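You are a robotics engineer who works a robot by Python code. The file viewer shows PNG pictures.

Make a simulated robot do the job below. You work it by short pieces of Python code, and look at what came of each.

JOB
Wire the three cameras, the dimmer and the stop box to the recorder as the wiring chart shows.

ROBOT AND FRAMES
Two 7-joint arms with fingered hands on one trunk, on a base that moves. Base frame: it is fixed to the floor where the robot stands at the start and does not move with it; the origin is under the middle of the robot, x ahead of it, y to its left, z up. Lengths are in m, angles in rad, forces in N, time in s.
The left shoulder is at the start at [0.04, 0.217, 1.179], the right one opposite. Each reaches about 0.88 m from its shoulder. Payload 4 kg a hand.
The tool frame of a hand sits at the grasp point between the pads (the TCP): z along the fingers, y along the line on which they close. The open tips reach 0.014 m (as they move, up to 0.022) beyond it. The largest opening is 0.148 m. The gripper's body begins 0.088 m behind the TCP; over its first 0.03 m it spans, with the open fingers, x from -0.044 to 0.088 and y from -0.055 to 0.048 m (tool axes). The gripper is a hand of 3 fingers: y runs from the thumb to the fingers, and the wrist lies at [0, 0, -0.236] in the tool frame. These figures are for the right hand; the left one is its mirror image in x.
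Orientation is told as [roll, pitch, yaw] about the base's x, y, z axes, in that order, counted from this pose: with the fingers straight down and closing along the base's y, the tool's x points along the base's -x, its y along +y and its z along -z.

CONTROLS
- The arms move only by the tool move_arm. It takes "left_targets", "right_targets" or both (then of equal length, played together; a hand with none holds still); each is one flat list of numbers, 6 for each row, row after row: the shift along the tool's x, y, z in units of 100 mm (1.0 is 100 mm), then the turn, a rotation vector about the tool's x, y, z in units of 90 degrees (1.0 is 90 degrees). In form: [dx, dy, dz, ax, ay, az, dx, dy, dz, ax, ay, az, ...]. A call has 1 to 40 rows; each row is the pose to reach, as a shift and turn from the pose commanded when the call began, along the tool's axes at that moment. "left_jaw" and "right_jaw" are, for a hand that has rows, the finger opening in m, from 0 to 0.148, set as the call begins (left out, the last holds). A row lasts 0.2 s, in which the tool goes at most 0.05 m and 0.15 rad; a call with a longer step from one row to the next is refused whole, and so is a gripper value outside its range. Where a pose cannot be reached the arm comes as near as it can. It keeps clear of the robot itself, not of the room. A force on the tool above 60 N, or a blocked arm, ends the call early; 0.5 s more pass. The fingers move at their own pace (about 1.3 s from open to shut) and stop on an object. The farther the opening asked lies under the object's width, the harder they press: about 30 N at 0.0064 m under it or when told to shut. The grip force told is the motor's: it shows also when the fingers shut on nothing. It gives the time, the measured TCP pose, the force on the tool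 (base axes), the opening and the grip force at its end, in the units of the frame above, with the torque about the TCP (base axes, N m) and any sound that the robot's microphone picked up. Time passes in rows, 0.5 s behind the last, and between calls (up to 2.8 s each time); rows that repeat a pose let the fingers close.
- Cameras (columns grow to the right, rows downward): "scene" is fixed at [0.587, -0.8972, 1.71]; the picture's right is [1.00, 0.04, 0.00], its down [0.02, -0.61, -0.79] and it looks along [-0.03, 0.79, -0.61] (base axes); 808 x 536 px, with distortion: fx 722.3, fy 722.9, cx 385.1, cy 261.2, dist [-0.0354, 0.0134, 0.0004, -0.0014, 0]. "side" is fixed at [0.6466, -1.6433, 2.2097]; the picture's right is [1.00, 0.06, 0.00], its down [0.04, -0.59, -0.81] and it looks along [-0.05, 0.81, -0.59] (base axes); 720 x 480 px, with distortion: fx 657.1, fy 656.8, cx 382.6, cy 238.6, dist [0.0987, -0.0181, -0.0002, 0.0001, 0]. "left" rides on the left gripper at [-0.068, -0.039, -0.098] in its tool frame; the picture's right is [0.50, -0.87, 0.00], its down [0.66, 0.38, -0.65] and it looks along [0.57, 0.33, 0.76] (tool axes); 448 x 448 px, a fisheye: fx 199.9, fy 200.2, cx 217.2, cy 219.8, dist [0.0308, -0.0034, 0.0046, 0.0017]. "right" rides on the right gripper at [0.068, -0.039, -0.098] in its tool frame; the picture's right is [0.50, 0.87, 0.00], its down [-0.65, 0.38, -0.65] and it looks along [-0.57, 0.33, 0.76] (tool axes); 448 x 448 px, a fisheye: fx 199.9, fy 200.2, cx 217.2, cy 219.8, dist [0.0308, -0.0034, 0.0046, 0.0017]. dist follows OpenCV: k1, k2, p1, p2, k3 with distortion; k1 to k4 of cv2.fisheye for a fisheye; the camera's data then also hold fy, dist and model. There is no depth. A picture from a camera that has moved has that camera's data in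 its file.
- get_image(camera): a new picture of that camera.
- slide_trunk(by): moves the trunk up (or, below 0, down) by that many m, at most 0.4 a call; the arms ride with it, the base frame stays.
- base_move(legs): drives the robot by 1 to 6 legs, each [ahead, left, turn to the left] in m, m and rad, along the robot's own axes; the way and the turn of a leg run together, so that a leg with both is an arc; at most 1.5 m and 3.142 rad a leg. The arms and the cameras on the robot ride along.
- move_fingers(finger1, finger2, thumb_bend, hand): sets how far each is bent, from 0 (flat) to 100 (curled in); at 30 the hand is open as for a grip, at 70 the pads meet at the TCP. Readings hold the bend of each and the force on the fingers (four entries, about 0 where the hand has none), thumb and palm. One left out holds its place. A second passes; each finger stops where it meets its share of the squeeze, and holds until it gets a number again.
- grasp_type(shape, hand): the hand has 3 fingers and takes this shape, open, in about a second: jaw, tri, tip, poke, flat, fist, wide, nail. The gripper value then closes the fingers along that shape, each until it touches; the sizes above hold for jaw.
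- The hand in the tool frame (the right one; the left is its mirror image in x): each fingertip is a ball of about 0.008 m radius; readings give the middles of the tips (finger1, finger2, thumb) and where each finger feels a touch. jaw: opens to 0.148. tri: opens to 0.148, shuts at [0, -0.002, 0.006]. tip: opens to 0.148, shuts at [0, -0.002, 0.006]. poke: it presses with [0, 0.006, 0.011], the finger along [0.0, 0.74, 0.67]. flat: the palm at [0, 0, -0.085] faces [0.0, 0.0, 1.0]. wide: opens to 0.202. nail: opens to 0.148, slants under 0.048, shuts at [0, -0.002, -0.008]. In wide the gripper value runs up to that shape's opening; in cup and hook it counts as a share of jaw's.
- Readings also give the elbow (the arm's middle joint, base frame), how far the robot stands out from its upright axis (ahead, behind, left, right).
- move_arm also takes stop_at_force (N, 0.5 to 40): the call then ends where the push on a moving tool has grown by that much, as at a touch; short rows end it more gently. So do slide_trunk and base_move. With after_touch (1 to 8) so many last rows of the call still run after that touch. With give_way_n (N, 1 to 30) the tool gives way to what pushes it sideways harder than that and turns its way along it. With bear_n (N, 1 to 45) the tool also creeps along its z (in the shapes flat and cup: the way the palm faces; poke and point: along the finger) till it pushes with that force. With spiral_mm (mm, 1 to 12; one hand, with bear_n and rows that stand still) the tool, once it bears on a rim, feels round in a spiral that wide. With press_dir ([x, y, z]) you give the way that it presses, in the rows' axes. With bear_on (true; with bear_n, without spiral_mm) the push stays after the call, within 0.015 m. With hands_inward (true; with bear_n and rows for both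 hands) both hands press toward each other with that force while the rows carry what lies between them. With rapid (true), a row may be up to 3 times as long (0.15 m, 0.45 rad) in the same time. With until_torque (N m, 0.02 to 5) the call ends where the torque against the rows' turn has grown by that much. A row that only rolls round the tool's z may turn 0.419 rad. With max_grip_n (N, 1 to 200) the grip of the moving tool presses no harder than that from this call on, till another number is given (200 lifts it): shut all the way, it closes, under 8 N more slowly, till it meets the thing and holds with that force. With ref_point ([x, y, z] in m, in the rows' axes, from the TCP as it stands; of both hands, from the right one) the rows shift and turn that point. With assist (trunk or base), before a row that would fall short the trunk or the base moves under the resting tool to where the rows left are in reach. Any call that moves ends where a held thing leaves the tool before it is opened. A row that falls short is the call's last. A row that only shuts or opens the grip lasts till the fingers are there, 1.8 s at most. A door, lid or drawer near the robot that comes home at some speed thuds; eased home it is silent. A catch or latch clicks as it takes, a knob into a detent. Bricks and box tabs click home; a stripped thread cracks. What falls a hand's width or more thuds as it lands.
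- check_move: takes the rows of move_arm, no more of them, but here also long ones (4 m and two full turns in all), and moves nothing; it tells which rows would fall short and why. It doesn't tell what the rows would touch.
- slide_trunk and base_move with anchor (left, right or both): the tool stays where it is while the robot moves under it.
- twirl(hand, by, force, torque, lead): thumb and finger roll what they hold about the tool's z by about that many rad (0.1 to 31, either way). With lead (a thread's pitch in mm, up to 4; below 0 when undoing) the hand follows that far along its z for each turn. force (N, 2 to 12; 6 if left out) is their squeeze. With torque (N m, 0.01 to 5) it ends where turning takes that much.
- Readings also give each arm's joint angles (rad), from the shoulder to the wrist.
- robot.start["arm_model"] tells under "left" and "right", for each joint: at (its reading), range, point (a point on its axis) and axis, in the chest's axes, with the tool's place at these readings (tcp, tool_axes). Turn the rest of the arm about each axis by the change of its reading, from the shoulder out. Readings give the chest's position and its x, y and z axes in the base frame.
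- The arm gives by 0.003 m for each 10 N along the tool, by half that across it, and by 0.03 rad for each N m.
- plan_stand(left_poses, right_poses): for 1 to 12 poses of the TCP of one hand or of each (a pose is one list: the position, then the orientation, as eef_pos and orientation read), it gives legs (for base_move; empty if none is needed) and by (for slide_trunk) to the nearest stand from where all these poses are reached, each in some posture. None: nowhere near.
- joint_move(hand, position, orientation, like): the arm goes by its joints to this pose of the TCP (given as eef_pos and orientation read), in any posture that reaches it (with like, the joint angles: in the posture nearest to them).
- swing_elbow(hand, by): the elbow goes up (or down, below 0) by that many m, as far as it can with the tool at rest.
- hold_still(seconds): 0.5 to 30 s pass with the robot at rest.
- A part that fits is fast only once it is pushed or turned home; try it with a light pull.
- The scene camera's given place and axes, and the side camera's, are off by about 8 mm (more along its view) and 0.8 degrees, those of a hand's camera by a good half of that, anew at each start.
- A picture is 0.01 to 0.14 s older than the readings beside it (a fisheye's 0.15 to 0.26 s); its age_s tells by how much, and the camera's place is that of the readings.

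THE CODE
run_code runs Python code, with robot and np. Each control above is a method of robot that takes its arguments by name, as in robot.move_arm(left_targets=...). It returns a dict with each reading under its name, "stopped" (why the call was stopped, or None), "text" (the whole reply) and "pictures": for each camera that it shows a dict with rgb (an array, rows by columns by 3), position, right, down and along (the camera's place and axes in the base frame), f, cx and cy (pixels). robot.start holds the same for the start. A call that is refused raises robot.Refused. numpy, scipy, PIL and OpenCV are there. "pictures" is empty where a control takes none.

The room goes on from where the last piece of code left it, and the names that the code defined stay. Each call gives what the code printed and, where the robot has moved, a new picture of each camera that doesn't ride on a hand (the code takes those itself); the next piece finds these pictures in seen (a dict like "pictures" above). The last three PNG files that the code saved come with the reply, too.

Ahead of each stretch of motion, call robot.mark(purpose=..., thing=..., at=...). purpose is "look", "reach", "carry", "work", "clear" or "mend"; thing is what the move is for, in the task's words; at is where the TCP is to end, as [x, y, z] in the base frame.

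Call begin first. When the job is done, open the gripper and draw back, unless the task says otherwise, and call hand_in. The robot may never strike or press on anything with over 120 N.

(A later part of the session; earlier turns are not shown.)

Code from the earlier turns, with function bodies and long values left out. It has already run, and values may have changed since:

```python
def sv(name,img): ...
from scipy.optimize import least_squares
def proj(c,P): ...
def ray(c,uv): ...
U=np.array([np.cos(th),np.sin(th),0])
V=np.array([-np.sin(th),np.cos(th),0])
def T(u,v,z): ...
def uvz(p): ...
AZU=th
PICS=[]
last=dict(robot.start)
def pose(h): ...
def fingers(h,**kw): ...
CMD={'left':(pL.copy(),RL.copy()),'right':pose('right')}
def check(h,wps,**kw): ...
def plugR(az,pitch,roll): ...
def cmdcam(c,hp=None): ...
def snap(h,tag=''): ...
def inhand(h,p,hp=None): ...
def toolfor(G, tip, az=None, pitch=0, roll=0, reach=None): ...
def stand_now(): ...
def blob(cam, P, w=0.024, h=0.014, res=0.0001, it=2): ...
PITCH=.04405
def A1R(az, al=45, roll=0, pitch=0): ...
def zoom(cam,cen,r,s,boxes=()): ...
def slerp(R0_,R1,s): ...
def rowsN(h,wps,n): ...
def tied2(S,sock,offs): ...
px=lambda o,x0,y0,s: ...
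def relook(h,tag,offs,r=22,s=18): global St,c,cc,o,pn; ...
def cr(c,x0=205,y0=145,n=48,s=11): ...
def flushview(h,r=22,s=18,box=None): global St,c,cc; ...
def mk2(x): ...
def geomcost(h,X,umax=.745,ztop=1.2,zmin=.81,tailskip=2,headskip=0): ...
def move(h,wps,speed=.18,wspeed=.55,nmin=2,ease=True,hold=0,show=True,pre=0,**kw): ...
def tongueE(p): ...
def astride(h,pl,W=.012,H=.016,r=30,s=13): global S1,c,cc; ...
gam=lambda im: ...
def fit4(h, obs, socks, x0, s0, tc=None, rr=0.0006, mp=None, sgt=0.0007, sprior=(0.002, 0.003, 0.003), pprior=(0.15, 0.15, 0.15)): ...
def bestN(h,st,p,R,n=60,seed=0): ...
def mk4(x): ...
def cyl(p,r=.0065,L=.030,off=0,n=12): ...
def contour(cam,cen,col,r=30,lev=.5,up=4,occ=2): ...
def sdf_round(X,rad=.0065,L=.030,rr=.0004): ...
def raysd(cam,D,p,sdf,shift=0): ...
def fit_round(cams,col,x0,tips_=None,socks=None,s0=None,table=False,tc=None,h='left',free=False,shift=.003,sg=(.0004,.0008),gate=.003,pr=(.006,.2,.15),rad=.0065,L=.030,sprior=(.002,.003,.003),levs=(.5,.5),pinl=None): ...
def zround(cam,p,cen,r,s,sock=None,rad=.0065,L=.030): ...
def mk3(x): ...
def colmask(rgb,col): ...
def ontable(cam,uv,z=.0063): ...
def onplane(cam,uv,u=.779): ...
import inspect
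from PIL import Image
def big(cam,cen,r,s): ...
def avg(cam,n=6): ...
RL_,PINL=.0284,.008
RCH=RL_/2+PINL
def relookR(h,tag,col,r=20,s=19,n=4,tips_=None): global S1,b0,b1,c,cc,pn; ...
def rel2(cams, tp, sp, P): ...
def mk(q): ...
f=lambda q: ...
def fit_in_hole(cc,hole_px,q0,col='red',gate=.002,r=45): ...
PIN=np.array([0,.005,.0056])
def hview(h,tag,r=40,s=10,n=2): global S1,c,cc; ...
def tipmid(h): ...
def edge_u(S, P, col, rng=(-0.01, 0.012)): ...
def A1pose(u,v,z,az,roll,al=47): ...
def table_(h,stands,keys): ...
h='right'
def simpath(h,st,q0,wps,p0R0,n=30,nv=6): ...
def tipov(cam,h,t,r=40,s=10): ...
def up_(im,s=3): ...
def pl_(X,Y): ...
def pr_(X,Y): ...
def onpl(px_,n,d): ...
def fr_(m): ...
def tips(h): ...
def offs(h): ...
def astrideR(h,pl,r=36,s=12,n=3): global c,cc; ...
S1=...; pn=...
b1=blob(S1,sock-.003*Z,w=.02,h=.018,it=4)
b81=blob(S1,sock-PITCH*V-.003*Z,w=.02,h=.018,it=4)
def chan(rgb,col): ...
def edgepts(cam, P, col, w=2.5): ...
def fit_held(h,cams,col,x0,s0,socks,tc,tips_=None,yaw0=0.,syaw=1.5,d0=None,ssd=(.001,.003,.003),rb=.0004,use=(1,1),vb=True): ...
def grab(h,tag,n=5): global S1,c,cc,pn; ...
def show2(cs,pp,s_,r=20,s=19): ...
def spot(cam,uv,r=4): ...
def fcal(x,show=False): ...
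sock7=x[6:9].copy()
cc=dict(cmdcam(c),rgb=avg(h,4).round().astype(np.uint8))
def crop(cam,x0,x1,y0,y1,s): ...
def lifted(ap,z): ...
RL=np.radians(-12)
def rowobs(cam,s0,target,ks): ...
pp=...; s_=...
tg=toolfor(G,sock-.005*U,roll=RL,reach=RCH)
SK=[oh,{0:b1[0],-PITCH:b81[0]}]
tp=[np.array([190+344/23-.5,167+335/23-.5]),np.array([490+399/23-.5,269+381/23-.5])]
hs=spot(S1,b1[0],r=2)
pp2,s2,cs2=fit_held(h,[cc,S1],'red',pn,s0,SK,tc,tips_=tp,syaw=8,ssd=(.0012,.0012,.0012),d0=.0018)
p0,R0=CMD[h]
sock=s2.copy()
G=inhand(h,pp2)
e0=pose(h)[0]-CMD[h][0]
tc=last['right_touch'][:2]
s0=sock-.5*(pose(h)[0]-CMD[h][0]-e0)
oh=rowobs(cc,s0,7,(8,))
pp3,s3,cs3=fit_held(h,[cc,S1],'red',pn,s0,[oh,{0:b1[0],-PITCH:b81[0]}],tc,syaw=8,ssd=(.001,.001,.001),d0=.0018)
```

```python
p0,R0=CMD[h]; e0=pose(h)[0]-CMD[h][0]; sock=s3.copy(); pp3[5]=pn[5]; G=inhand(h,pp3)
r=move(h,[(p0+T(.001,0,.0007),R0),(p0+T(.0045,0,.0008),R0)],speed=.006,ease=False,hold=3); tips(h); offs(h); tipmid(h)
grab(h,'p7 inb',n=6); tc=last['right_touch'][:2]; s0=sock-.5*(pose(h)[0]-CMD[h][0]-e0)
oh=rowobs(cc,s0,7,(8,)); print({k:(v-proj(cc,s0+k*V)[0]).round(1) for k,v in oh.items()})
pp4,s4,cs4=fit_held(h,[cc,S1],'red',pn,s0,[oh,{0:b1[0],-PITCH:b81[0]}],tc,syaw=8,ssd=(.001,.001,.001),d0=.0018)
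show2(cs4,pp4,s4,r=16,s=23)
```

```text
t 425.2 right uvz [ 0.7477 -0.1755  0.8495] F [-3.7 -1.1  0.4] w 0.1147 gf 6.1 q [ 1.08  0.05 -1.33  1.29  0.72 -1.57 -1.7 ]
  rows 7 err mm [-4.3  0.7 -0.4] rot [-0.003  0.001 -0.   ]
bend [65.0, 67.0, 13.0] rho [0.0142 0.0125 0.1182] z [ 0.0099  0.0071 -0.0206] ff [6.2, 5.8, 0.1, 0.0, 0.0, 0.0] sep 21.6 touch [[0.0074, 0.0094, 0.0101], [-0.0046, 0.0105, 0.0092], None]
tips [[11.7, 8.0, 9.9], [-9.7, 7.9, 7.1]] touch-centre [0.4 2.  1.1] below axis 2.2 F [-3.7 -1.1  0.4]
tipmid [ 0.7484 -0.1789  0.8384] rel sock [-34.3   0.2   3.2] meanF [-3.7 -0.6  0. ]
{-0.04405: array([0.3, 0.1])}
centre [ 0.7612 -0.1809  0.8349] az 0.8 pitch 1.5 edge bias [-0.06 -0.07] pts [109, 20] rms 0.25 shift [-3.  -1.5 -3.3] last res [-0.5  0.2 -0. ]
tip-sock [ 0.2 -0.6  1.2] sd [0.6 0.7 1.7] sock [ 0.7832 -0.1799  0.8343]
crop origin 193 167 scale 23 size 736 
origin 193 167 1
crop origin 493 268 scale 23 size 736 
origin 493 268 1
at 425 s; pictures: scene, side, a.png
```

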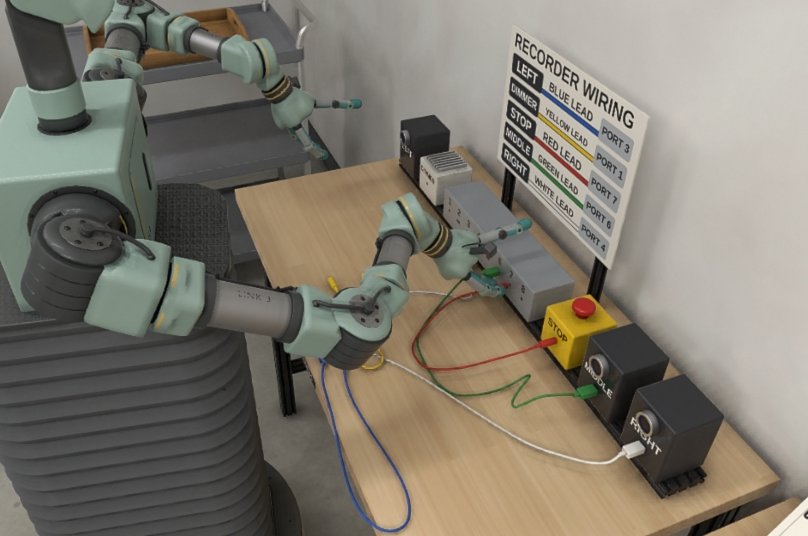

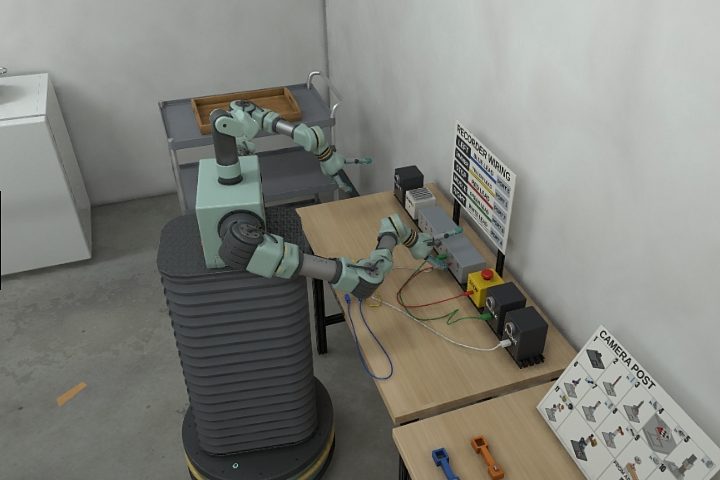

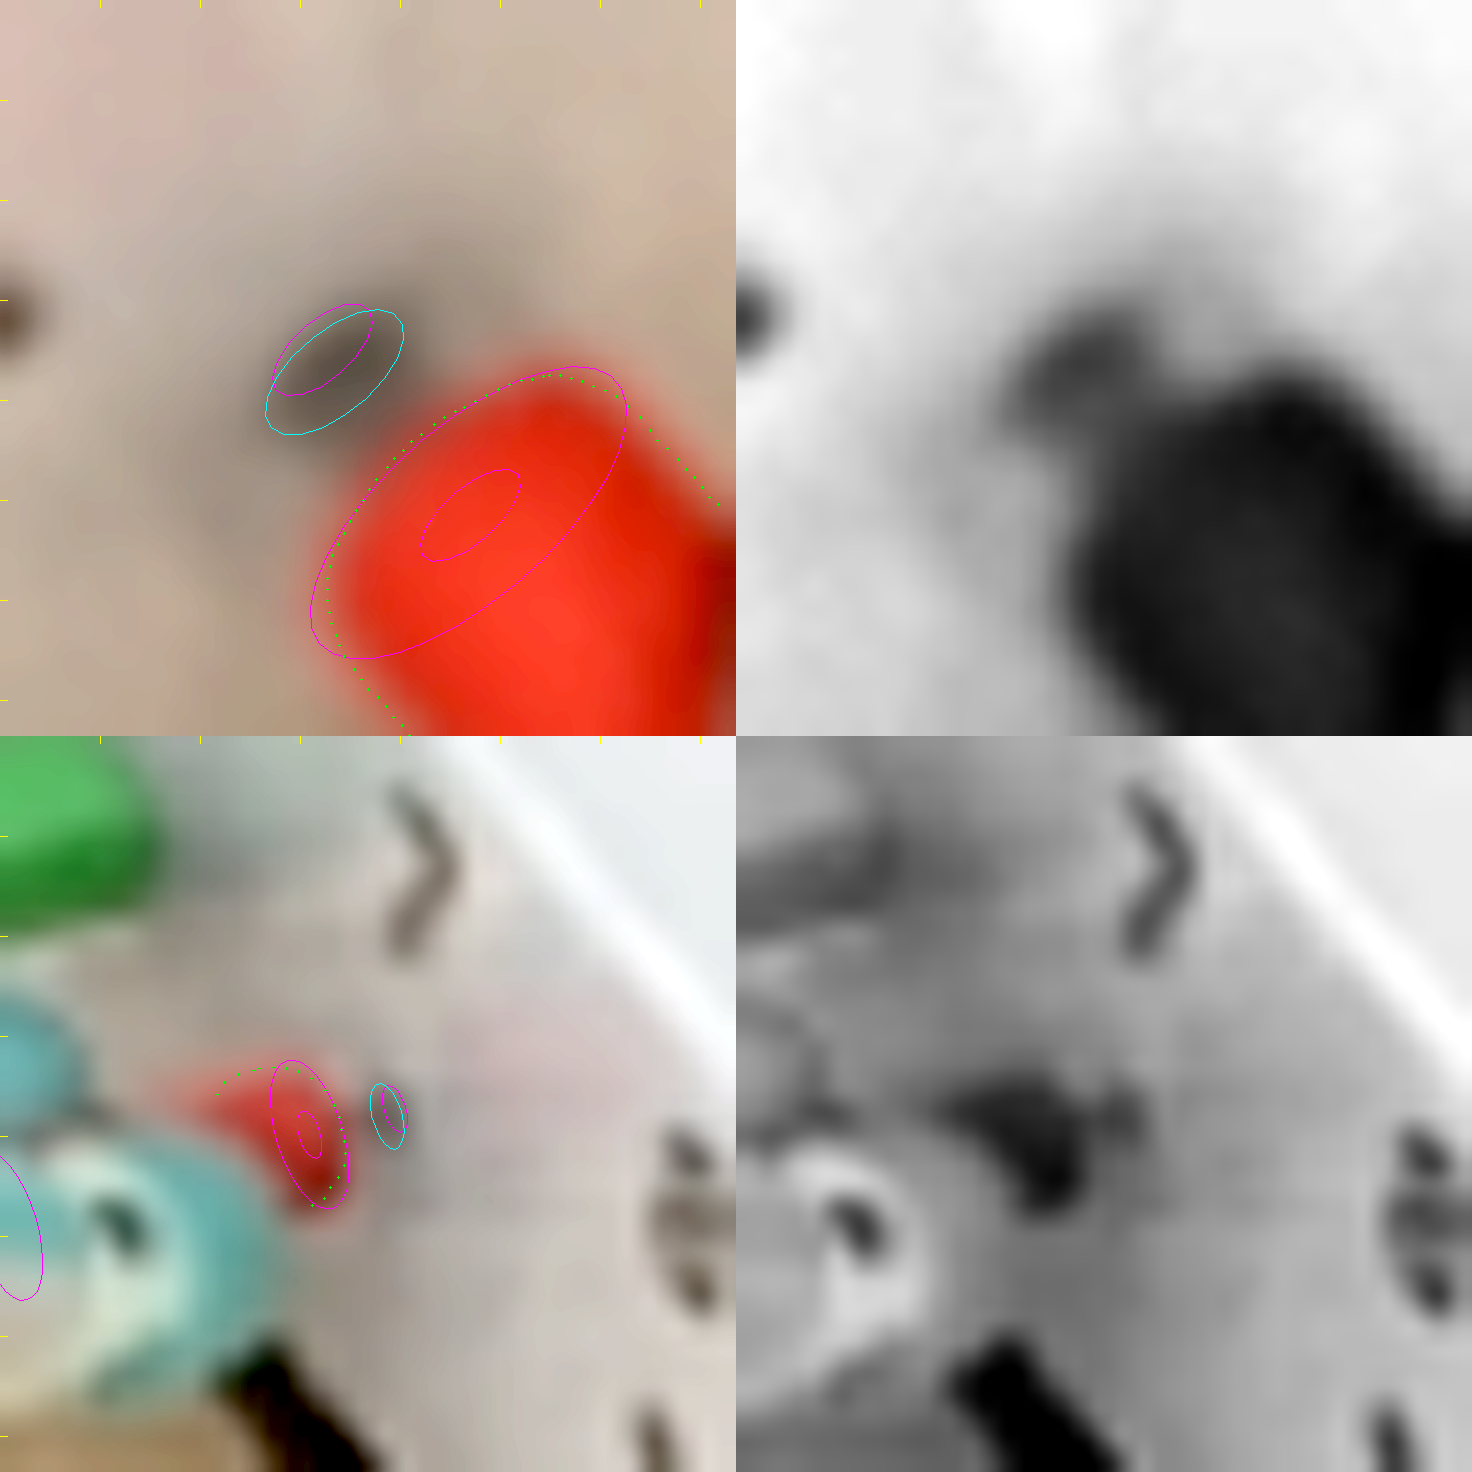

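```python
p0,R0=CMD[h]; e0=pose(h)[0]-CMD[h][0]; sock=s4.copy()
r=move(h,[(p0+T(.0022,0,0),R0)],speed=.006,ease=False,hold=2); tips(h); offs(h); tipmid(h)
grab(h,'p7 inc',n=6); tc=last['right_touch'][:2]; s0=sock-.5*(pose(h)[0]-CMD[h][0]-e0)
oh=rowobs(cc,s0,7,(8,)); print({k:(v-proj(cc,s0+k*V)[0]).round(1) for k,v in oh.items()})
pp4,s4,cs4=fit_held(h,[cc,S1],'red',pp4,s0,[oh,{0:b1[0],-PITCH:b81[0]}],None,syaw=8,ssd=(.001,.001,.001),d0=.0018)
show2(cs4,pp4,s4,r=16,s=23)
```

```text
t 426.7 right uvz [ 0.7526 -0.1758  0.8501] F [ 1.  -0.4  0.7] w 0.1114 gf 0.0 q [ 1.09  0.05 -1.34  1.27  0.72 -1.55 -1.71]
STOPPED: stopped in row 4 (right hand): the held thing left the tool; the commanded pose is now the measured one
  rows 4 err mm [-1.6  0.5  0.2] rot [-0.003 -0.001  0.002]
bend [70.0, 68.0, 14.0] rho [0.0079 0.0111 0.1185] z [ 0.0055  0.0064 -0.0185] ff [0.0, 0.1, 0.1, 0.0, 0.1, 0.1] sep 14.8 touch None
touch [None, None]
tipmid [ 0.7531 -0.1749  0.8416] rel sock [-30.1   5.    7.3] meanF [-1.8 -0.1  0.1]
{-0.04405: array([-0.1,  0.8])}
centre [ 0.7567 -0.1822  0.8317] az 4.9 pitch 3.3 edge bias [-0.17  0.05] pts [43, 30] rms 0.26 shift [-0.6 -1.7 -2.6] last res [-0.2  0.5 -0.2]
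tip-sock [-2.  -1.3 -0.9] sd [1.2 1.  2.6] sock [ 0.7808 -0.1791  0.8339]
crop origin 201 171 scale 23 size 736 
origin 201 171 1
crop origin 492 270 scale 23 size 736 
origin 492 270 1
at 427 s; pictures: scene, side, a.png
```

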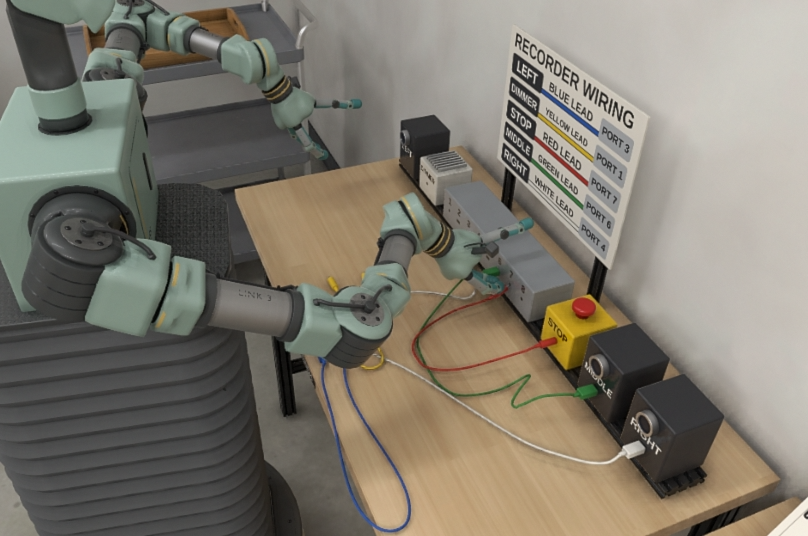

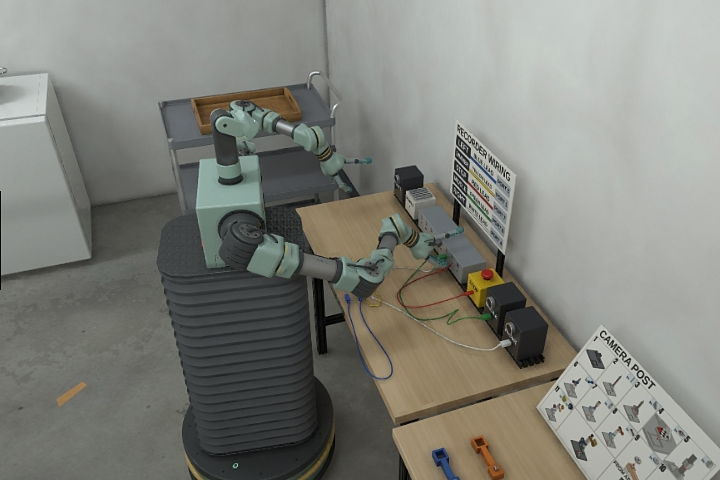

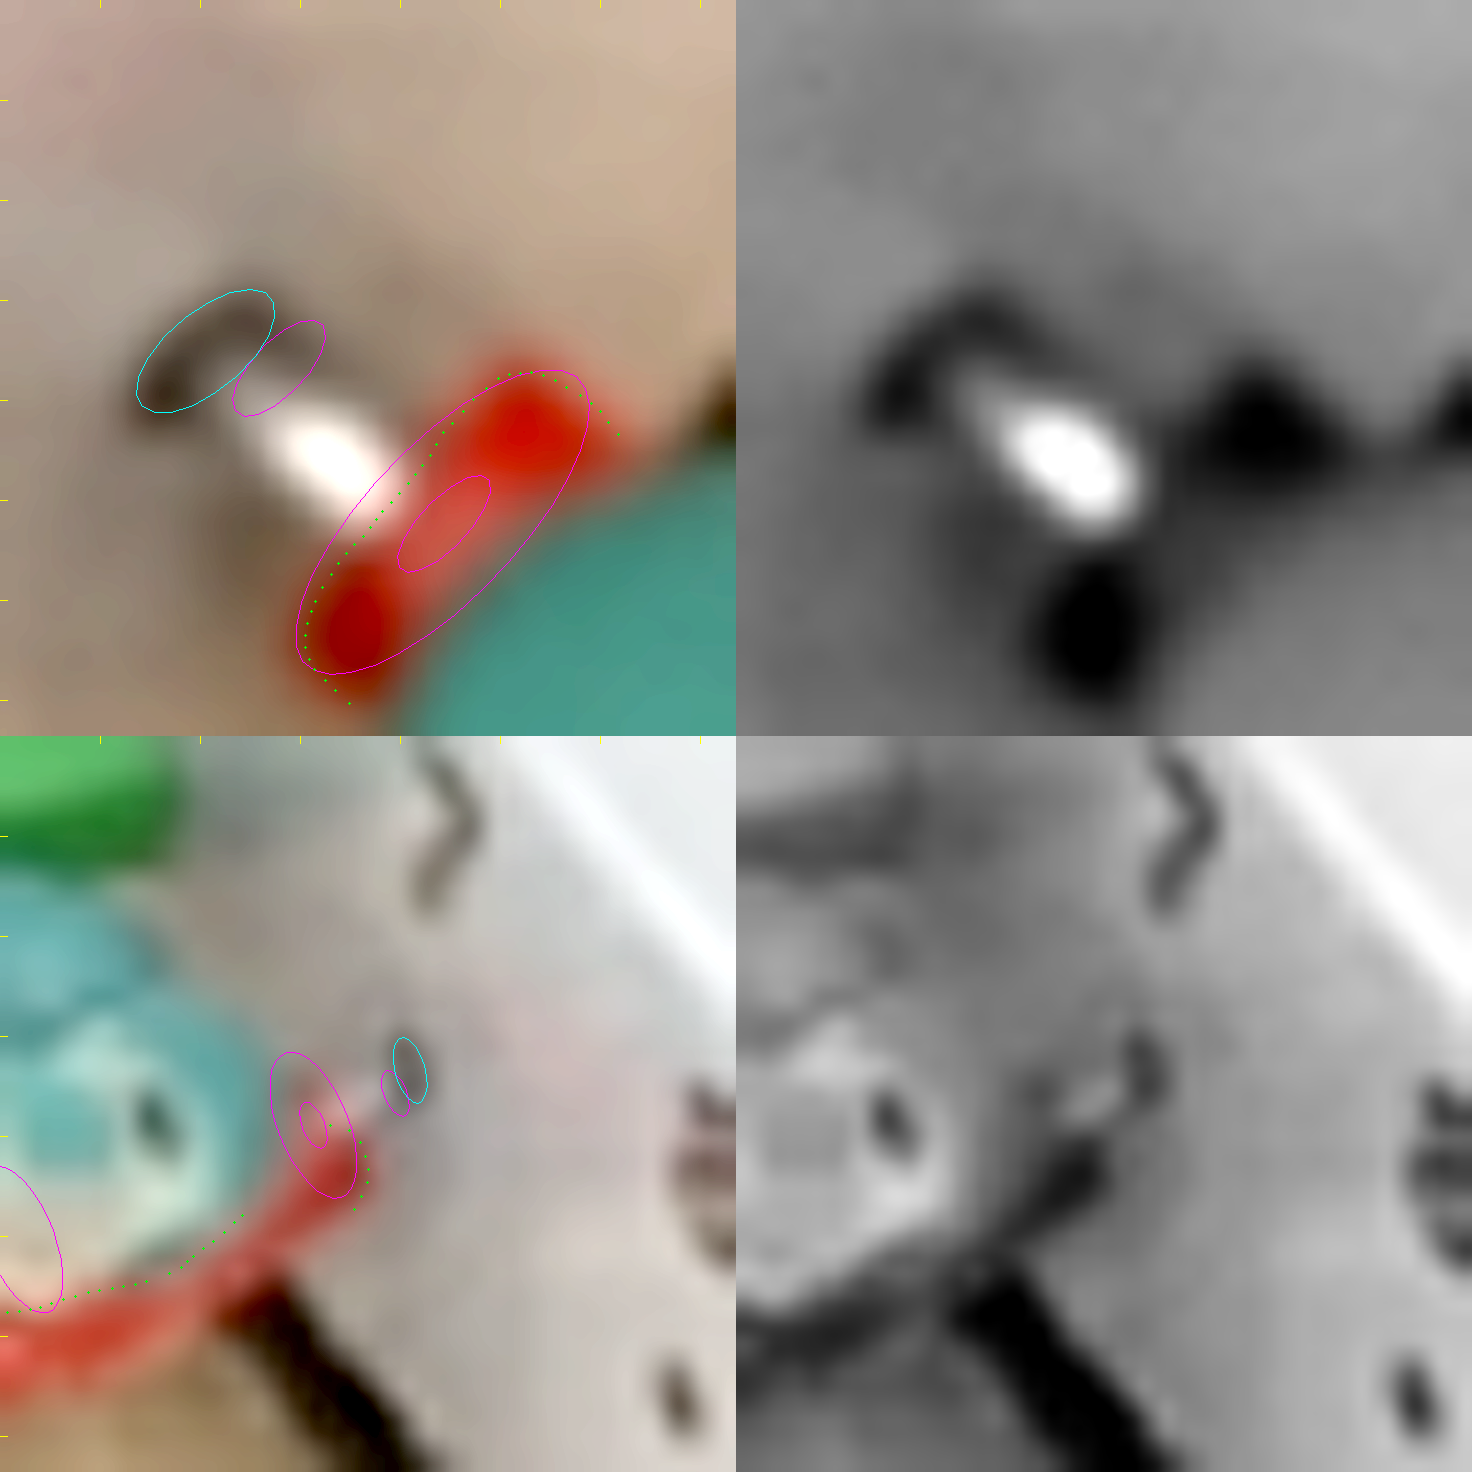

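```python
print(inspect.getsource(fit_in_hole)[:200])
sock=sock7+(CMD[h][0]-pose(h)[0])
def fit_hang(cams,hole,q0,col='red',sl=.0007):
    # plug pivoting about the socket's mouth, each camera tied to the hole
    cT=[]
    for c_,px_ in zip(cams,hole):
        d_=ray(c_,np.array(px_)[None])[0]; cT.append(dict(c_,position=sock-d_*np.linalg.norm(sock-c_['position'])))
    q=np.array(q0,float); P=[edgepts(c_,contour(c_,mk(q)[:3],col,r=45 if i==0 else 24,lev=.35,occ=3 if i==0 else 1.5 if False else 2),col,2.5 if i==0 else 2) for i,c_ in enumerate(cT)]; D=[ray(c_,p_) for c_,p_ in zip(cT,P)]
    sd_=lambda X:sdf_round(X,.0063,RL_)
    for g in(.004,.0025,.0012):
        sel=[]
        for i,c_ in enumerate(cT):
            d0,xx=raysd(c_,D[i],mk(q),sd_,0); sel.append((np.abs(d0)<g*(1+.4*i))&(xx>-.023))
        f=lambda q:np.concatenate([raysd(c_,D[i][sel[i]],mk(q),sd_,0)[0]/(.0012,.002)[i] for i,c_ in enumerate(cT) if sel[i].any()]+[q[3:]/sl])
        so=least_squares(f,q,x_scale=[.001,.05,.05,.001,.001],loss='soft_l1'); q=so.x
    sd=np.sqrt(np.diag(np.linalg.inv(so.jac.T@so.jac)))
    print('depth %.1f az %.1f pitch %.1f'%(q[0]*1e3,np.degrees(q[1]-AZU),np.degrees(q[2])),(q[3:]*1e3).round(1),'rms %.2f'%np.sqrt(np.mean(so.fun**2)),[int(s_.sum()) for s_ in sel],'sd',(sd[0]*1e3).round(1),np.degrees(sd[1:3]).round(1),'cam shift',(uvz(cT[0]['position']-cams[0]['position'])*1e3).round(1))
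    return q,mk(q),[dict(c_,pts=P[i][sel[i]]) for i,c_ in enumerate(cT)]
hp_=proj(cs4[0],s4)[0]
q,pq,cT=fit_hang([cc,S1],[hp_,b1[0]],[.0,AZU+.05,.28,0,0])
sv('a.png',np.vstack([np.hstack([zround(cT[0],pq,pq[:3],40,9,sock=sock,rad=.0063,L=RL_),gam(zoom(cT[0],pq[:3],40,9))]),np.hstack([zround(cT[1],pq,pq[:3],30,12,sock=sock,rad=.0063,L=RL_),gam(zoom(cT[1],pq[:3],30,12))])]))
```

```text
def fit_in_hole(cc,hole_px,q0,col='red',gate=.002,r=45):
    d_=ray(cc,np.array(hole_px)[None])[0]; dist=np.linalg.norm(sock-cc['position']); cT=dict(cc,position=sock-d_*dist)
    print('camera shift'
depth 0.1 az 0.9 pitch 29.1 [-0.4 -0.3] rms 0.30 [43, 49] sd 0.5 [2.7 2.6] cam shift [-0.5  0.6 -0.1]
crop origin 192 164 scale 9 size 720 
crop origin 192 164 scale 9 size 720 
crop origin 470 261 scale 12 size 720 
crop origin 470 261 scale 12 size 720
at 427 s; pictures: a.png
```

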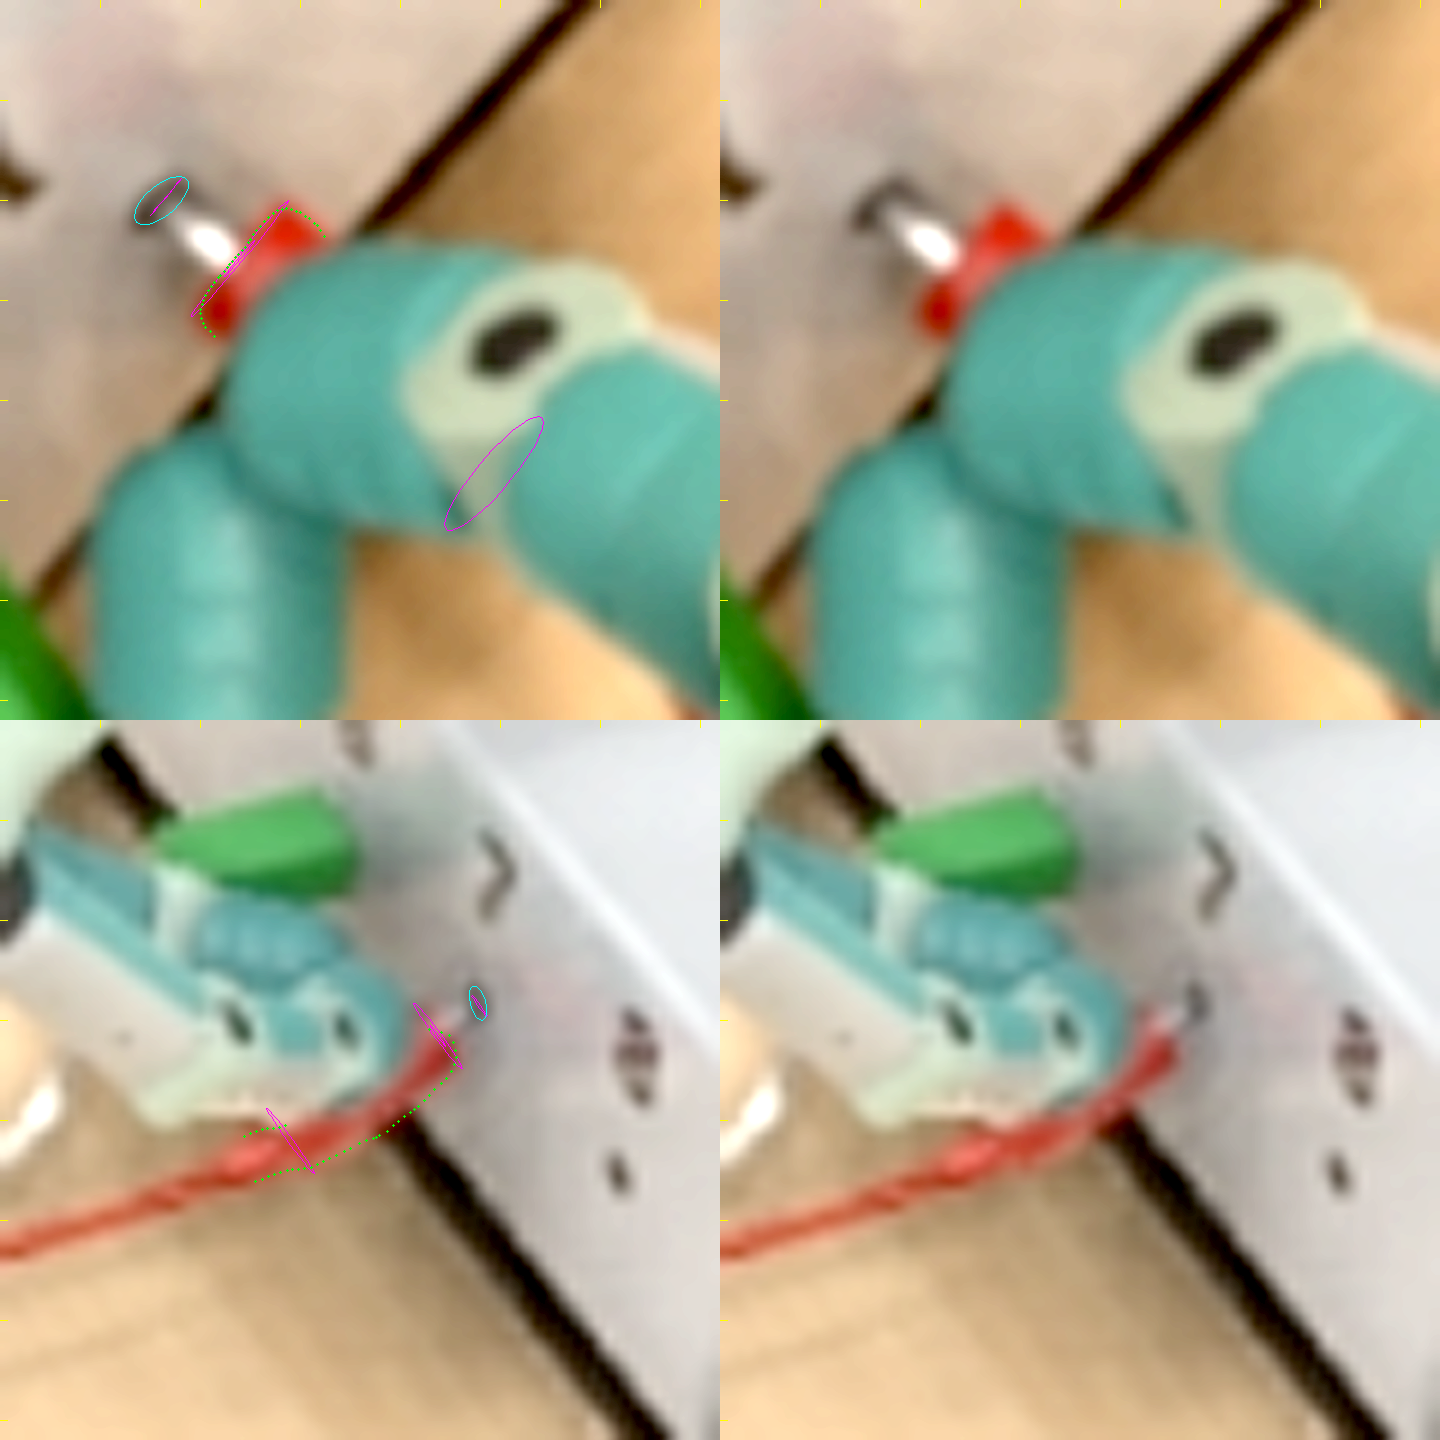

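```python
def relief_pose(pq,al,roll,back=.0072,dz=0.,dy=0.,az=None):
    R=A1R(np.degrees(pq[3]-AZU) if az is None else az,al,roll); Rp=plugR(pq[3],pq[4],0)
    return pq[:3]+Rp@np.array([-RL_/2-back,dy,dz])-R@PIN,R
dcam=cT[0]['position']-cc['position']; pc=np.r_[pq[:3]-dcam,pq[3:]]
tg=relief_pose(pc,65,-3,dz=.001); tg=(tg[0]+.0015*U,tg[1]); p0,R0=CMD[h]
wp=[(p0*.35+tg[0]*.65+T(-.004,0,.008),slerp(R0,tg[1],.85)),tg]
q1=simpath(h,stand_now(),last['right_joint angles'],wp,CMD[h]); txt=check(h,wp,speed=.025,wspeed=.25); print(uvz(tg[0]),txt[:100])
if txt.startswith('every row'):
    robot.mark(purpose='mend',thing='red lead plug at port 7: grip anew behind its shoulder',at=[float(a) for a in tg[0]])
    r=fingers(h,finger1=63,finger2=63)
    r=move(h,wp,speed=.025,wspeed=.25,hold=3); tips(h)
    grab(h,'p7 re',n=6)
    sv('a.png',np.hstack([zround(cc,pc,pc[:3],44,9,sock=sock-dcam,rad=.0063,L=RL_),zround(dict(cT[1],rgb=S1['rgb'],pts=np.zeros((0,2))),pq,pq[:3],33,12,sock=sock,rad=.0063,L=RL_)]))
```

```text
end [ 0.93  0.18 -1.41  1.4   0.17 -1.24 -1.45] sign [-1 -1 -1 -1 -1 -1] step 0.01 min|q6| [1.24 1.11 1.27 1.18 1.17 1.27] margin [0.45 0.45 0.45 0.45 0.45 0.45] err 0.0000 T 0.7
[ 0.7407 -0.1798  0.8204] every row is in reach
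right fingertips at the last pose, as now bent (base frame): [[0.756, 0.127, 0
bend [63.0, 63.0, 11.0] rho [0.0207 0.0213 0.1185] z [ 0.0062  0.0055 -0.0185] ff [0.1, 0.1, 0.0, 0.0, 0.0, 0.0] sep 36.6 touch None
t 431.1 right uvz [ 0.7398 -0.1814  0.8198] F [-0.7  0.5  0.4] w 0.1173 gf 0.1 q [ 0.93  0.18 -1.41  1.4   0.17 -1.24 -1.44]
  rows 13 err mm [-0.8 -1.6 -0.6] rot [ 0.002  0.005 -0.003]
bend [63.0, 63.0, 11.0] rho [0.0207 0.0213 0.1185] z [ 0.0062  0.0055 -0.0185] ff [0.0, 0.1, 0.0, 0.0, 0.0, 0.0] sep 36.6 touch None
crop origin 160 150 scale 9 size 792 
crop origin 467 258 scale 12 size 792
at 431 s; pictures: scene, side, a.png
```

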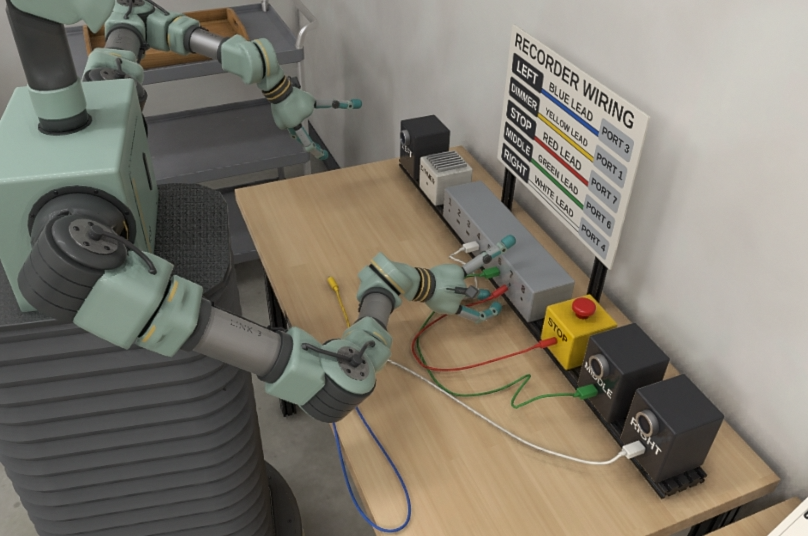

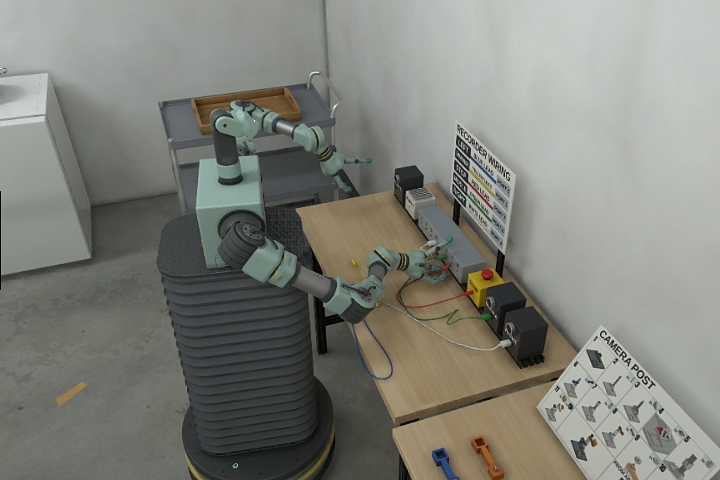

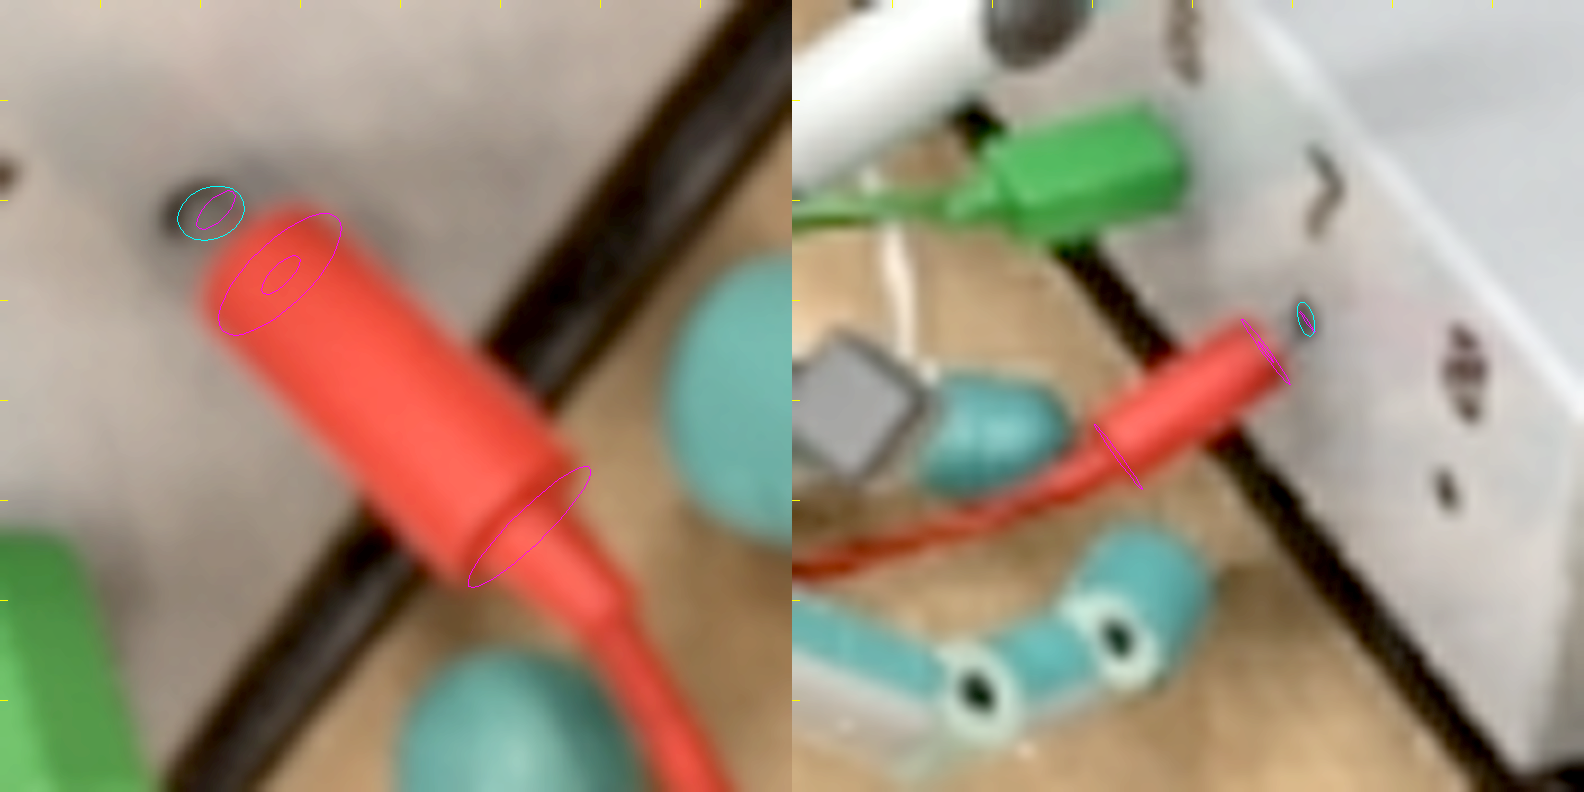

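```python
e0=pose(h)[0]-CMD[h][0]; s0=sock7-.8*e0
oh=rowobs(cc,s0,7,(8,)); print({k:(v-proj(cc,s0+k*V)[0]).round(1) for k,v in oh.items()})
hp_=proj(cc,s0)[0]+(oh[-PITCH]-proj(cc,s0-PITCH*V)[0]); print(hp_,160+198/9-.5,150+212/9-.5)
sock=s0.copy(); q,pq,cT=fit_hang([cc,S1],[hp_,b1[0]],q); dcam=cT[0]['position']-cc['position']; pt,Rt=CMD[h]
print('pinch in plug A',((pt+dcam+Rt@PIN-pq[:3])@plugR(pq[3],pq[4],0)*1e3).round(1))
pp4,s4,cs4=fit_held(h,[cc,S1],'red',np.r_[pq[:3]-dcam,pq[3:]],s0,[{0:hp_,**oh},{0:b1[0],-PITCH:b81[0]}],None,ssd=(.001,.001,.001))
print('pinch in plug B',((pt+Rt@PIN-pp4[:3])@plugR(pp4[3],pp4[4],0)*1e3).round(1))
Sx=dict(cs4[1],tcp=pt,R=Rt)
sv('a.png',np.hstack([tipov(Sx,h,last['right_fingertips'],r=22,s=18),zround(cs4[0],pp4,pp4[:3],44,9,sock=s4,rad=.0063,L=RL_)]))
```

```text
{-0.04405: array([ 0.1, -2.4])}
[181.3288 172.5164] 181.5 173.05555555555554
depth -2.1 az 7.2 pitch 19.1 [-0.5  0.3] rms 0.22 [217, 74] sd 0.6 [1.3 2.1] cam shift [-1.   1.4 -0.3]
pinch in plug A [-18.7   3.9  -8.1]
centre [ 0.7581 -0.1827  0.828 ] az 6.2 pitch 20.8 edge bias [-0.04  0.09] pts [215, 73] rms 0.21 shift [-1.1 -2.  -4.1] last res [ 1.  -1.3  0.3]
tip-sock [-3.  -1.9  0.9] sd [1.3 1.  1.2] sock [ 0.7818 -0.1786  0.835 ]
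pinch in plug B [-18.3   4.1  -8.5]
crop origin 468 278 scale 18 size 792 
crop origin 158 149 scale 9 size 792
at 431 s; pictures: a.png
```

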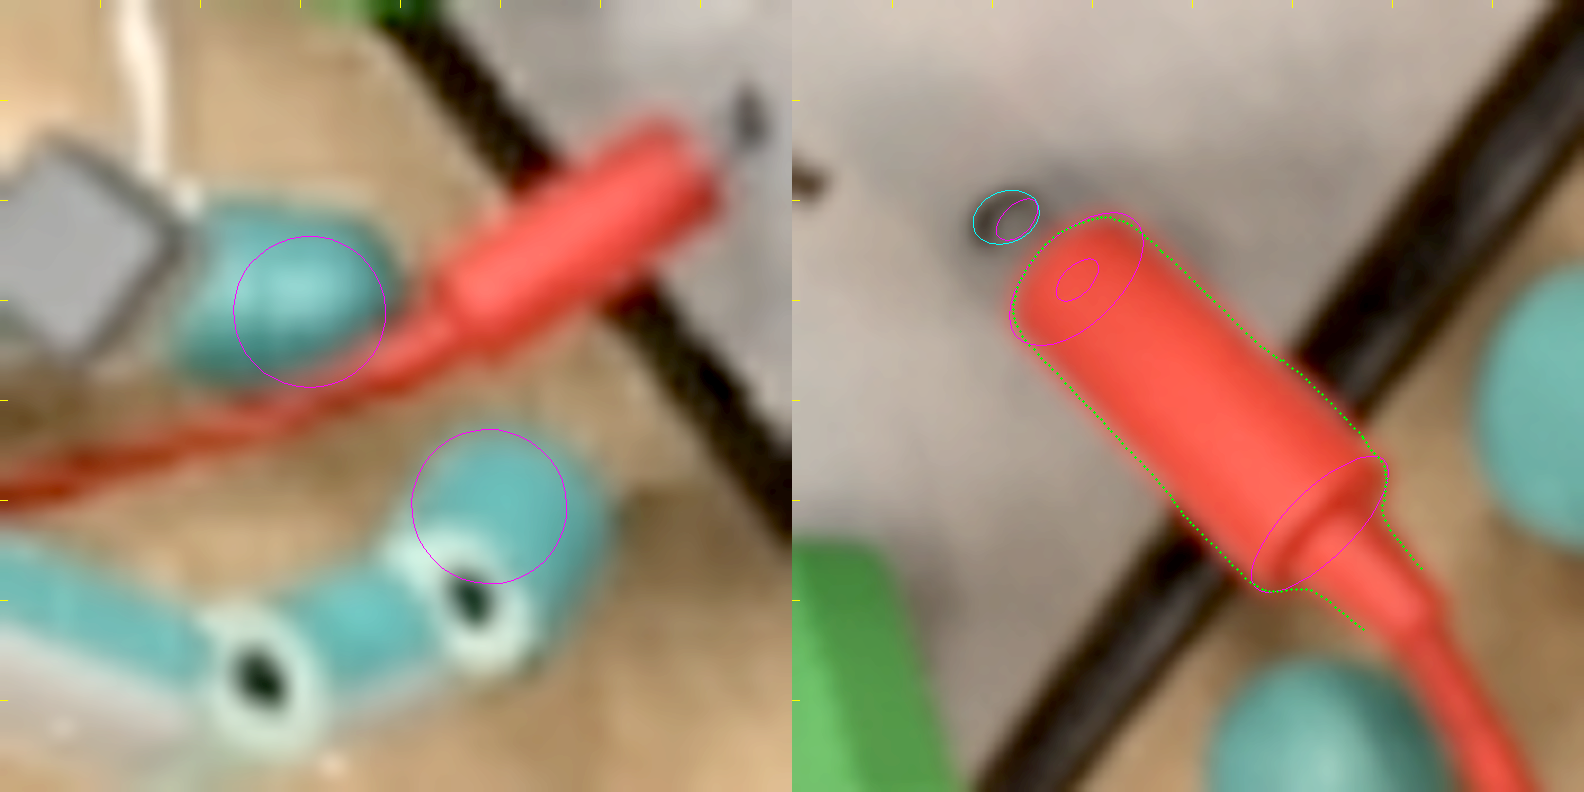

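```python
pA=[p for p in PICS if p.get('tag')=='p7 inc'][-1]; camA=dict(cmdcam(pA),rgb=cs3[0]['rgb'] if False else pA['rgb'])
h8A=spot(camA,blob(camA,sock7-PITCH*V,w=.016,h=.016,it=4)[0],r=5); h8B=oh[-PITCH]
views=[(camA,h8A),(cc,h8B)]
def joint(x0,show=True,use=(1,1,1),Lf=False):
    cams=[v[0] for v in views]+[S1]; P=[edgepts(c_,contour(c_,x0[:3],'red',r=45 if i<2 else 24,lev=.35,occ=3 if i<2 else 2),'red',2.5 if i<2 else 2) for i,c_ in enumerate(cams)]; D=[ray(c_,p_) for c_,p_ in zip(cams,P)]
    d0=[pA['cmd'][0]*0,-.8*e0*-1*-1,np.zeros(3)]
    # camera shifts: true camera = given + shift
    p=np.r_[x0[:5],np.zeros(3),.8*e0,cs4[1]['position']-S1['position'],0,0,RL_]
    for g in(.004,.002,.0012):
        sel=[]
        for i,c_ in enumerate(cams):
            d,xx=raysd(c_,D[i],np.r_[p[:5],0],lambda X:sdf_round(X,.0063,p[16]),-p[5+3*i:8+3*i]); sel.append((np.abs(d)<g*(1+.4*(i==2)))&(xx>-.022)&bool(use[i]))
        def f(q):
            r=[raysd(c_,D[i][sel[i]],np.r_[q[:5],0],lambda X:sdf_round(X,.0063,q[16]),-q[5+3*i:8+3*i])[0]/(.0012 if i<2 else .002)-q[14+(i==2)]/(.0012 if i<2 else .002) for i,c_ in enumerate(cams) if sel[i].any()]
            for i,(c_,uv) in enumerate(views): r.append((proj(c_,sock7-PITCH*V-q[5+3*i:8+3*i])[0]-uv)/.25)
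            r+=[(proj(S1,sock7-q[11:14])[0]-b1[0])/.25,(proj(S1,sock7-PITCH*V-q[11:14])[0]-b81[0])/.25,q[5:8]/.001,(q[8:11]-.8*e0)/.001,q[11:14]/.004,q[14:16]/.00015,[(q[16]-RL_)/(.002 if Lf else .0003)]]
            return np.concatenate(r)
        so=least_squares(f,p,x_scale=[.001]*3+[.05]*2+[.001]*12,loss='soft_l1',max_nfev=30); p=so.x
    sd=np.sqrt(np.diag(np.linalg.inv(so.jac.T@so.jac))); pp=np.r_[p[:5],0]; R=plugR(*pp[3:]); pt,Rt=CMD[h]
    print('az %.1f pitch %.1f'%tuple(np.degrees(p[3:5]-[AZU,0])),np.degrees(sd[3:5]).round(1),'tip-sock',(uvz(p[:3]+R[:,0]*RCH-sock7)*1e3).round(1),'cost %.1f'%so.cost,[int(s_.sum()) for s_ in sel],'bias',(p[14:]*1e3).round(2),'pinch',((pt+p[8:11]+Rt@PIN-p[:3])@R*1e3).round(1))
    return pp,p
xa=np.r_[pc[:3]+.8*e0,pc[3:]]; xb=np.r_[pp4[:3]+.8*e0,pp4[3:]]
for x0 in(xa,xb):
    for use in((1,1,1),(1,1,0),(0,1,1),(1,0,1)): ppj,pj=joint(x0,use=use)
ppj,pj=joint(xa,Lf=True)
```

```text
az 6.9 pitch 19.7 [1.4 2.3] tip-sock [-0.6 -0.  -1.3] cost 9.2 [42, 212, 72] bias [ 0.07 -0.   29.13] pinch [-19.6   3.   -6.4]
az 6.2 pitch 20.9 [1.5 2.6] tip-sock [-0.3 -0.2 -1.3] cost 7.3 [42, 213, 0] bias [ 0.07  0.   28.93] pinch [-19.7   2.8  -5.9]
az 6.5 pitch 20.4 [1.3 2.1] tip-sock [-2.5 -1.8  0.5] cost 6.7 [0, 216, 73] bias [-0.05  0.02 28.6 ] pinch [-18.1   4.2  -8.8]
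az -6.7 pitch 37.0 [3.1 2.6] tip-sock [-2.6 -2.6  3. ] cost 4.0 [42, 0, 72] bias [-0.03  0.02 28.41] pinch [-20.7  -3.1   1.6]
az 7.2 pitch 19.1 [1.3 2.2] tip-sock [-0.7  0.  -1.4] cost 9.2 [42, 212, 72] bias [ 0.07 -0.   29.18] pinch [-19.5   3.2  -6.8]
az 6.8 pitch 19.6 [1.5 2.6] tip-sock [-0.4 -0.2 -1.5] cost 7.3 [42, 212, 0] bias [ 0.06  0.   29.  ] pinch [-19.4   3.1  -6.7]
az 6.5 pitch 20.4 [1.3 2.1] tip-sock [-2.5 -1.8  0.5] cost 6.7 [0, 216, 73] bias [-0.05  0.02 28.6 ] pinch [-18.1   4.2  -8.7]
az 7.6 pitch 19.7 [2.8 3.5] tip-sock [-0.3  0.5 -1.1] cost 3.7 [42, 0, 72] bias [ 0.   -0.   28.42] pinch [-20.    2.9  -6.6]
az 8.7 pitch 16.4 [1.  1.7] tip-sock [-1.2  0.3 -2. ] cost 5.9 [42, 210, 72] bias [ 0.01 -0.01 30.29] pinch [-18.8   3.7  -7.9]
at 431 s; pictures: none, as the robot has not moved
```

```python
cl2=snap('left','aux'); cl2=dict(cmdcam(cl2,hp=pose('left')),rgb=avg('left',8).round().astype(np.uint8))
print(proj(cl2,sock7))
Image.fromarray(gam(cl2['rgb'])).resize((896,896),Image.LANCZOS).save('b.png')
sv('a.png',np.hstack([zround(cl2,ppj,sock7-.02*U,24,16,sock=sock7,rad=.0063,L=RL_),gam(zoom(cl2,sock7-.02*U,24,16))]))
```

```text
[[312.4725 256.6643]]
crop origin 284 237 scale 16 size 768 
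crop origin 284 237 scale 16 size 768
at 431 s; pictures: b.png, a.png
```

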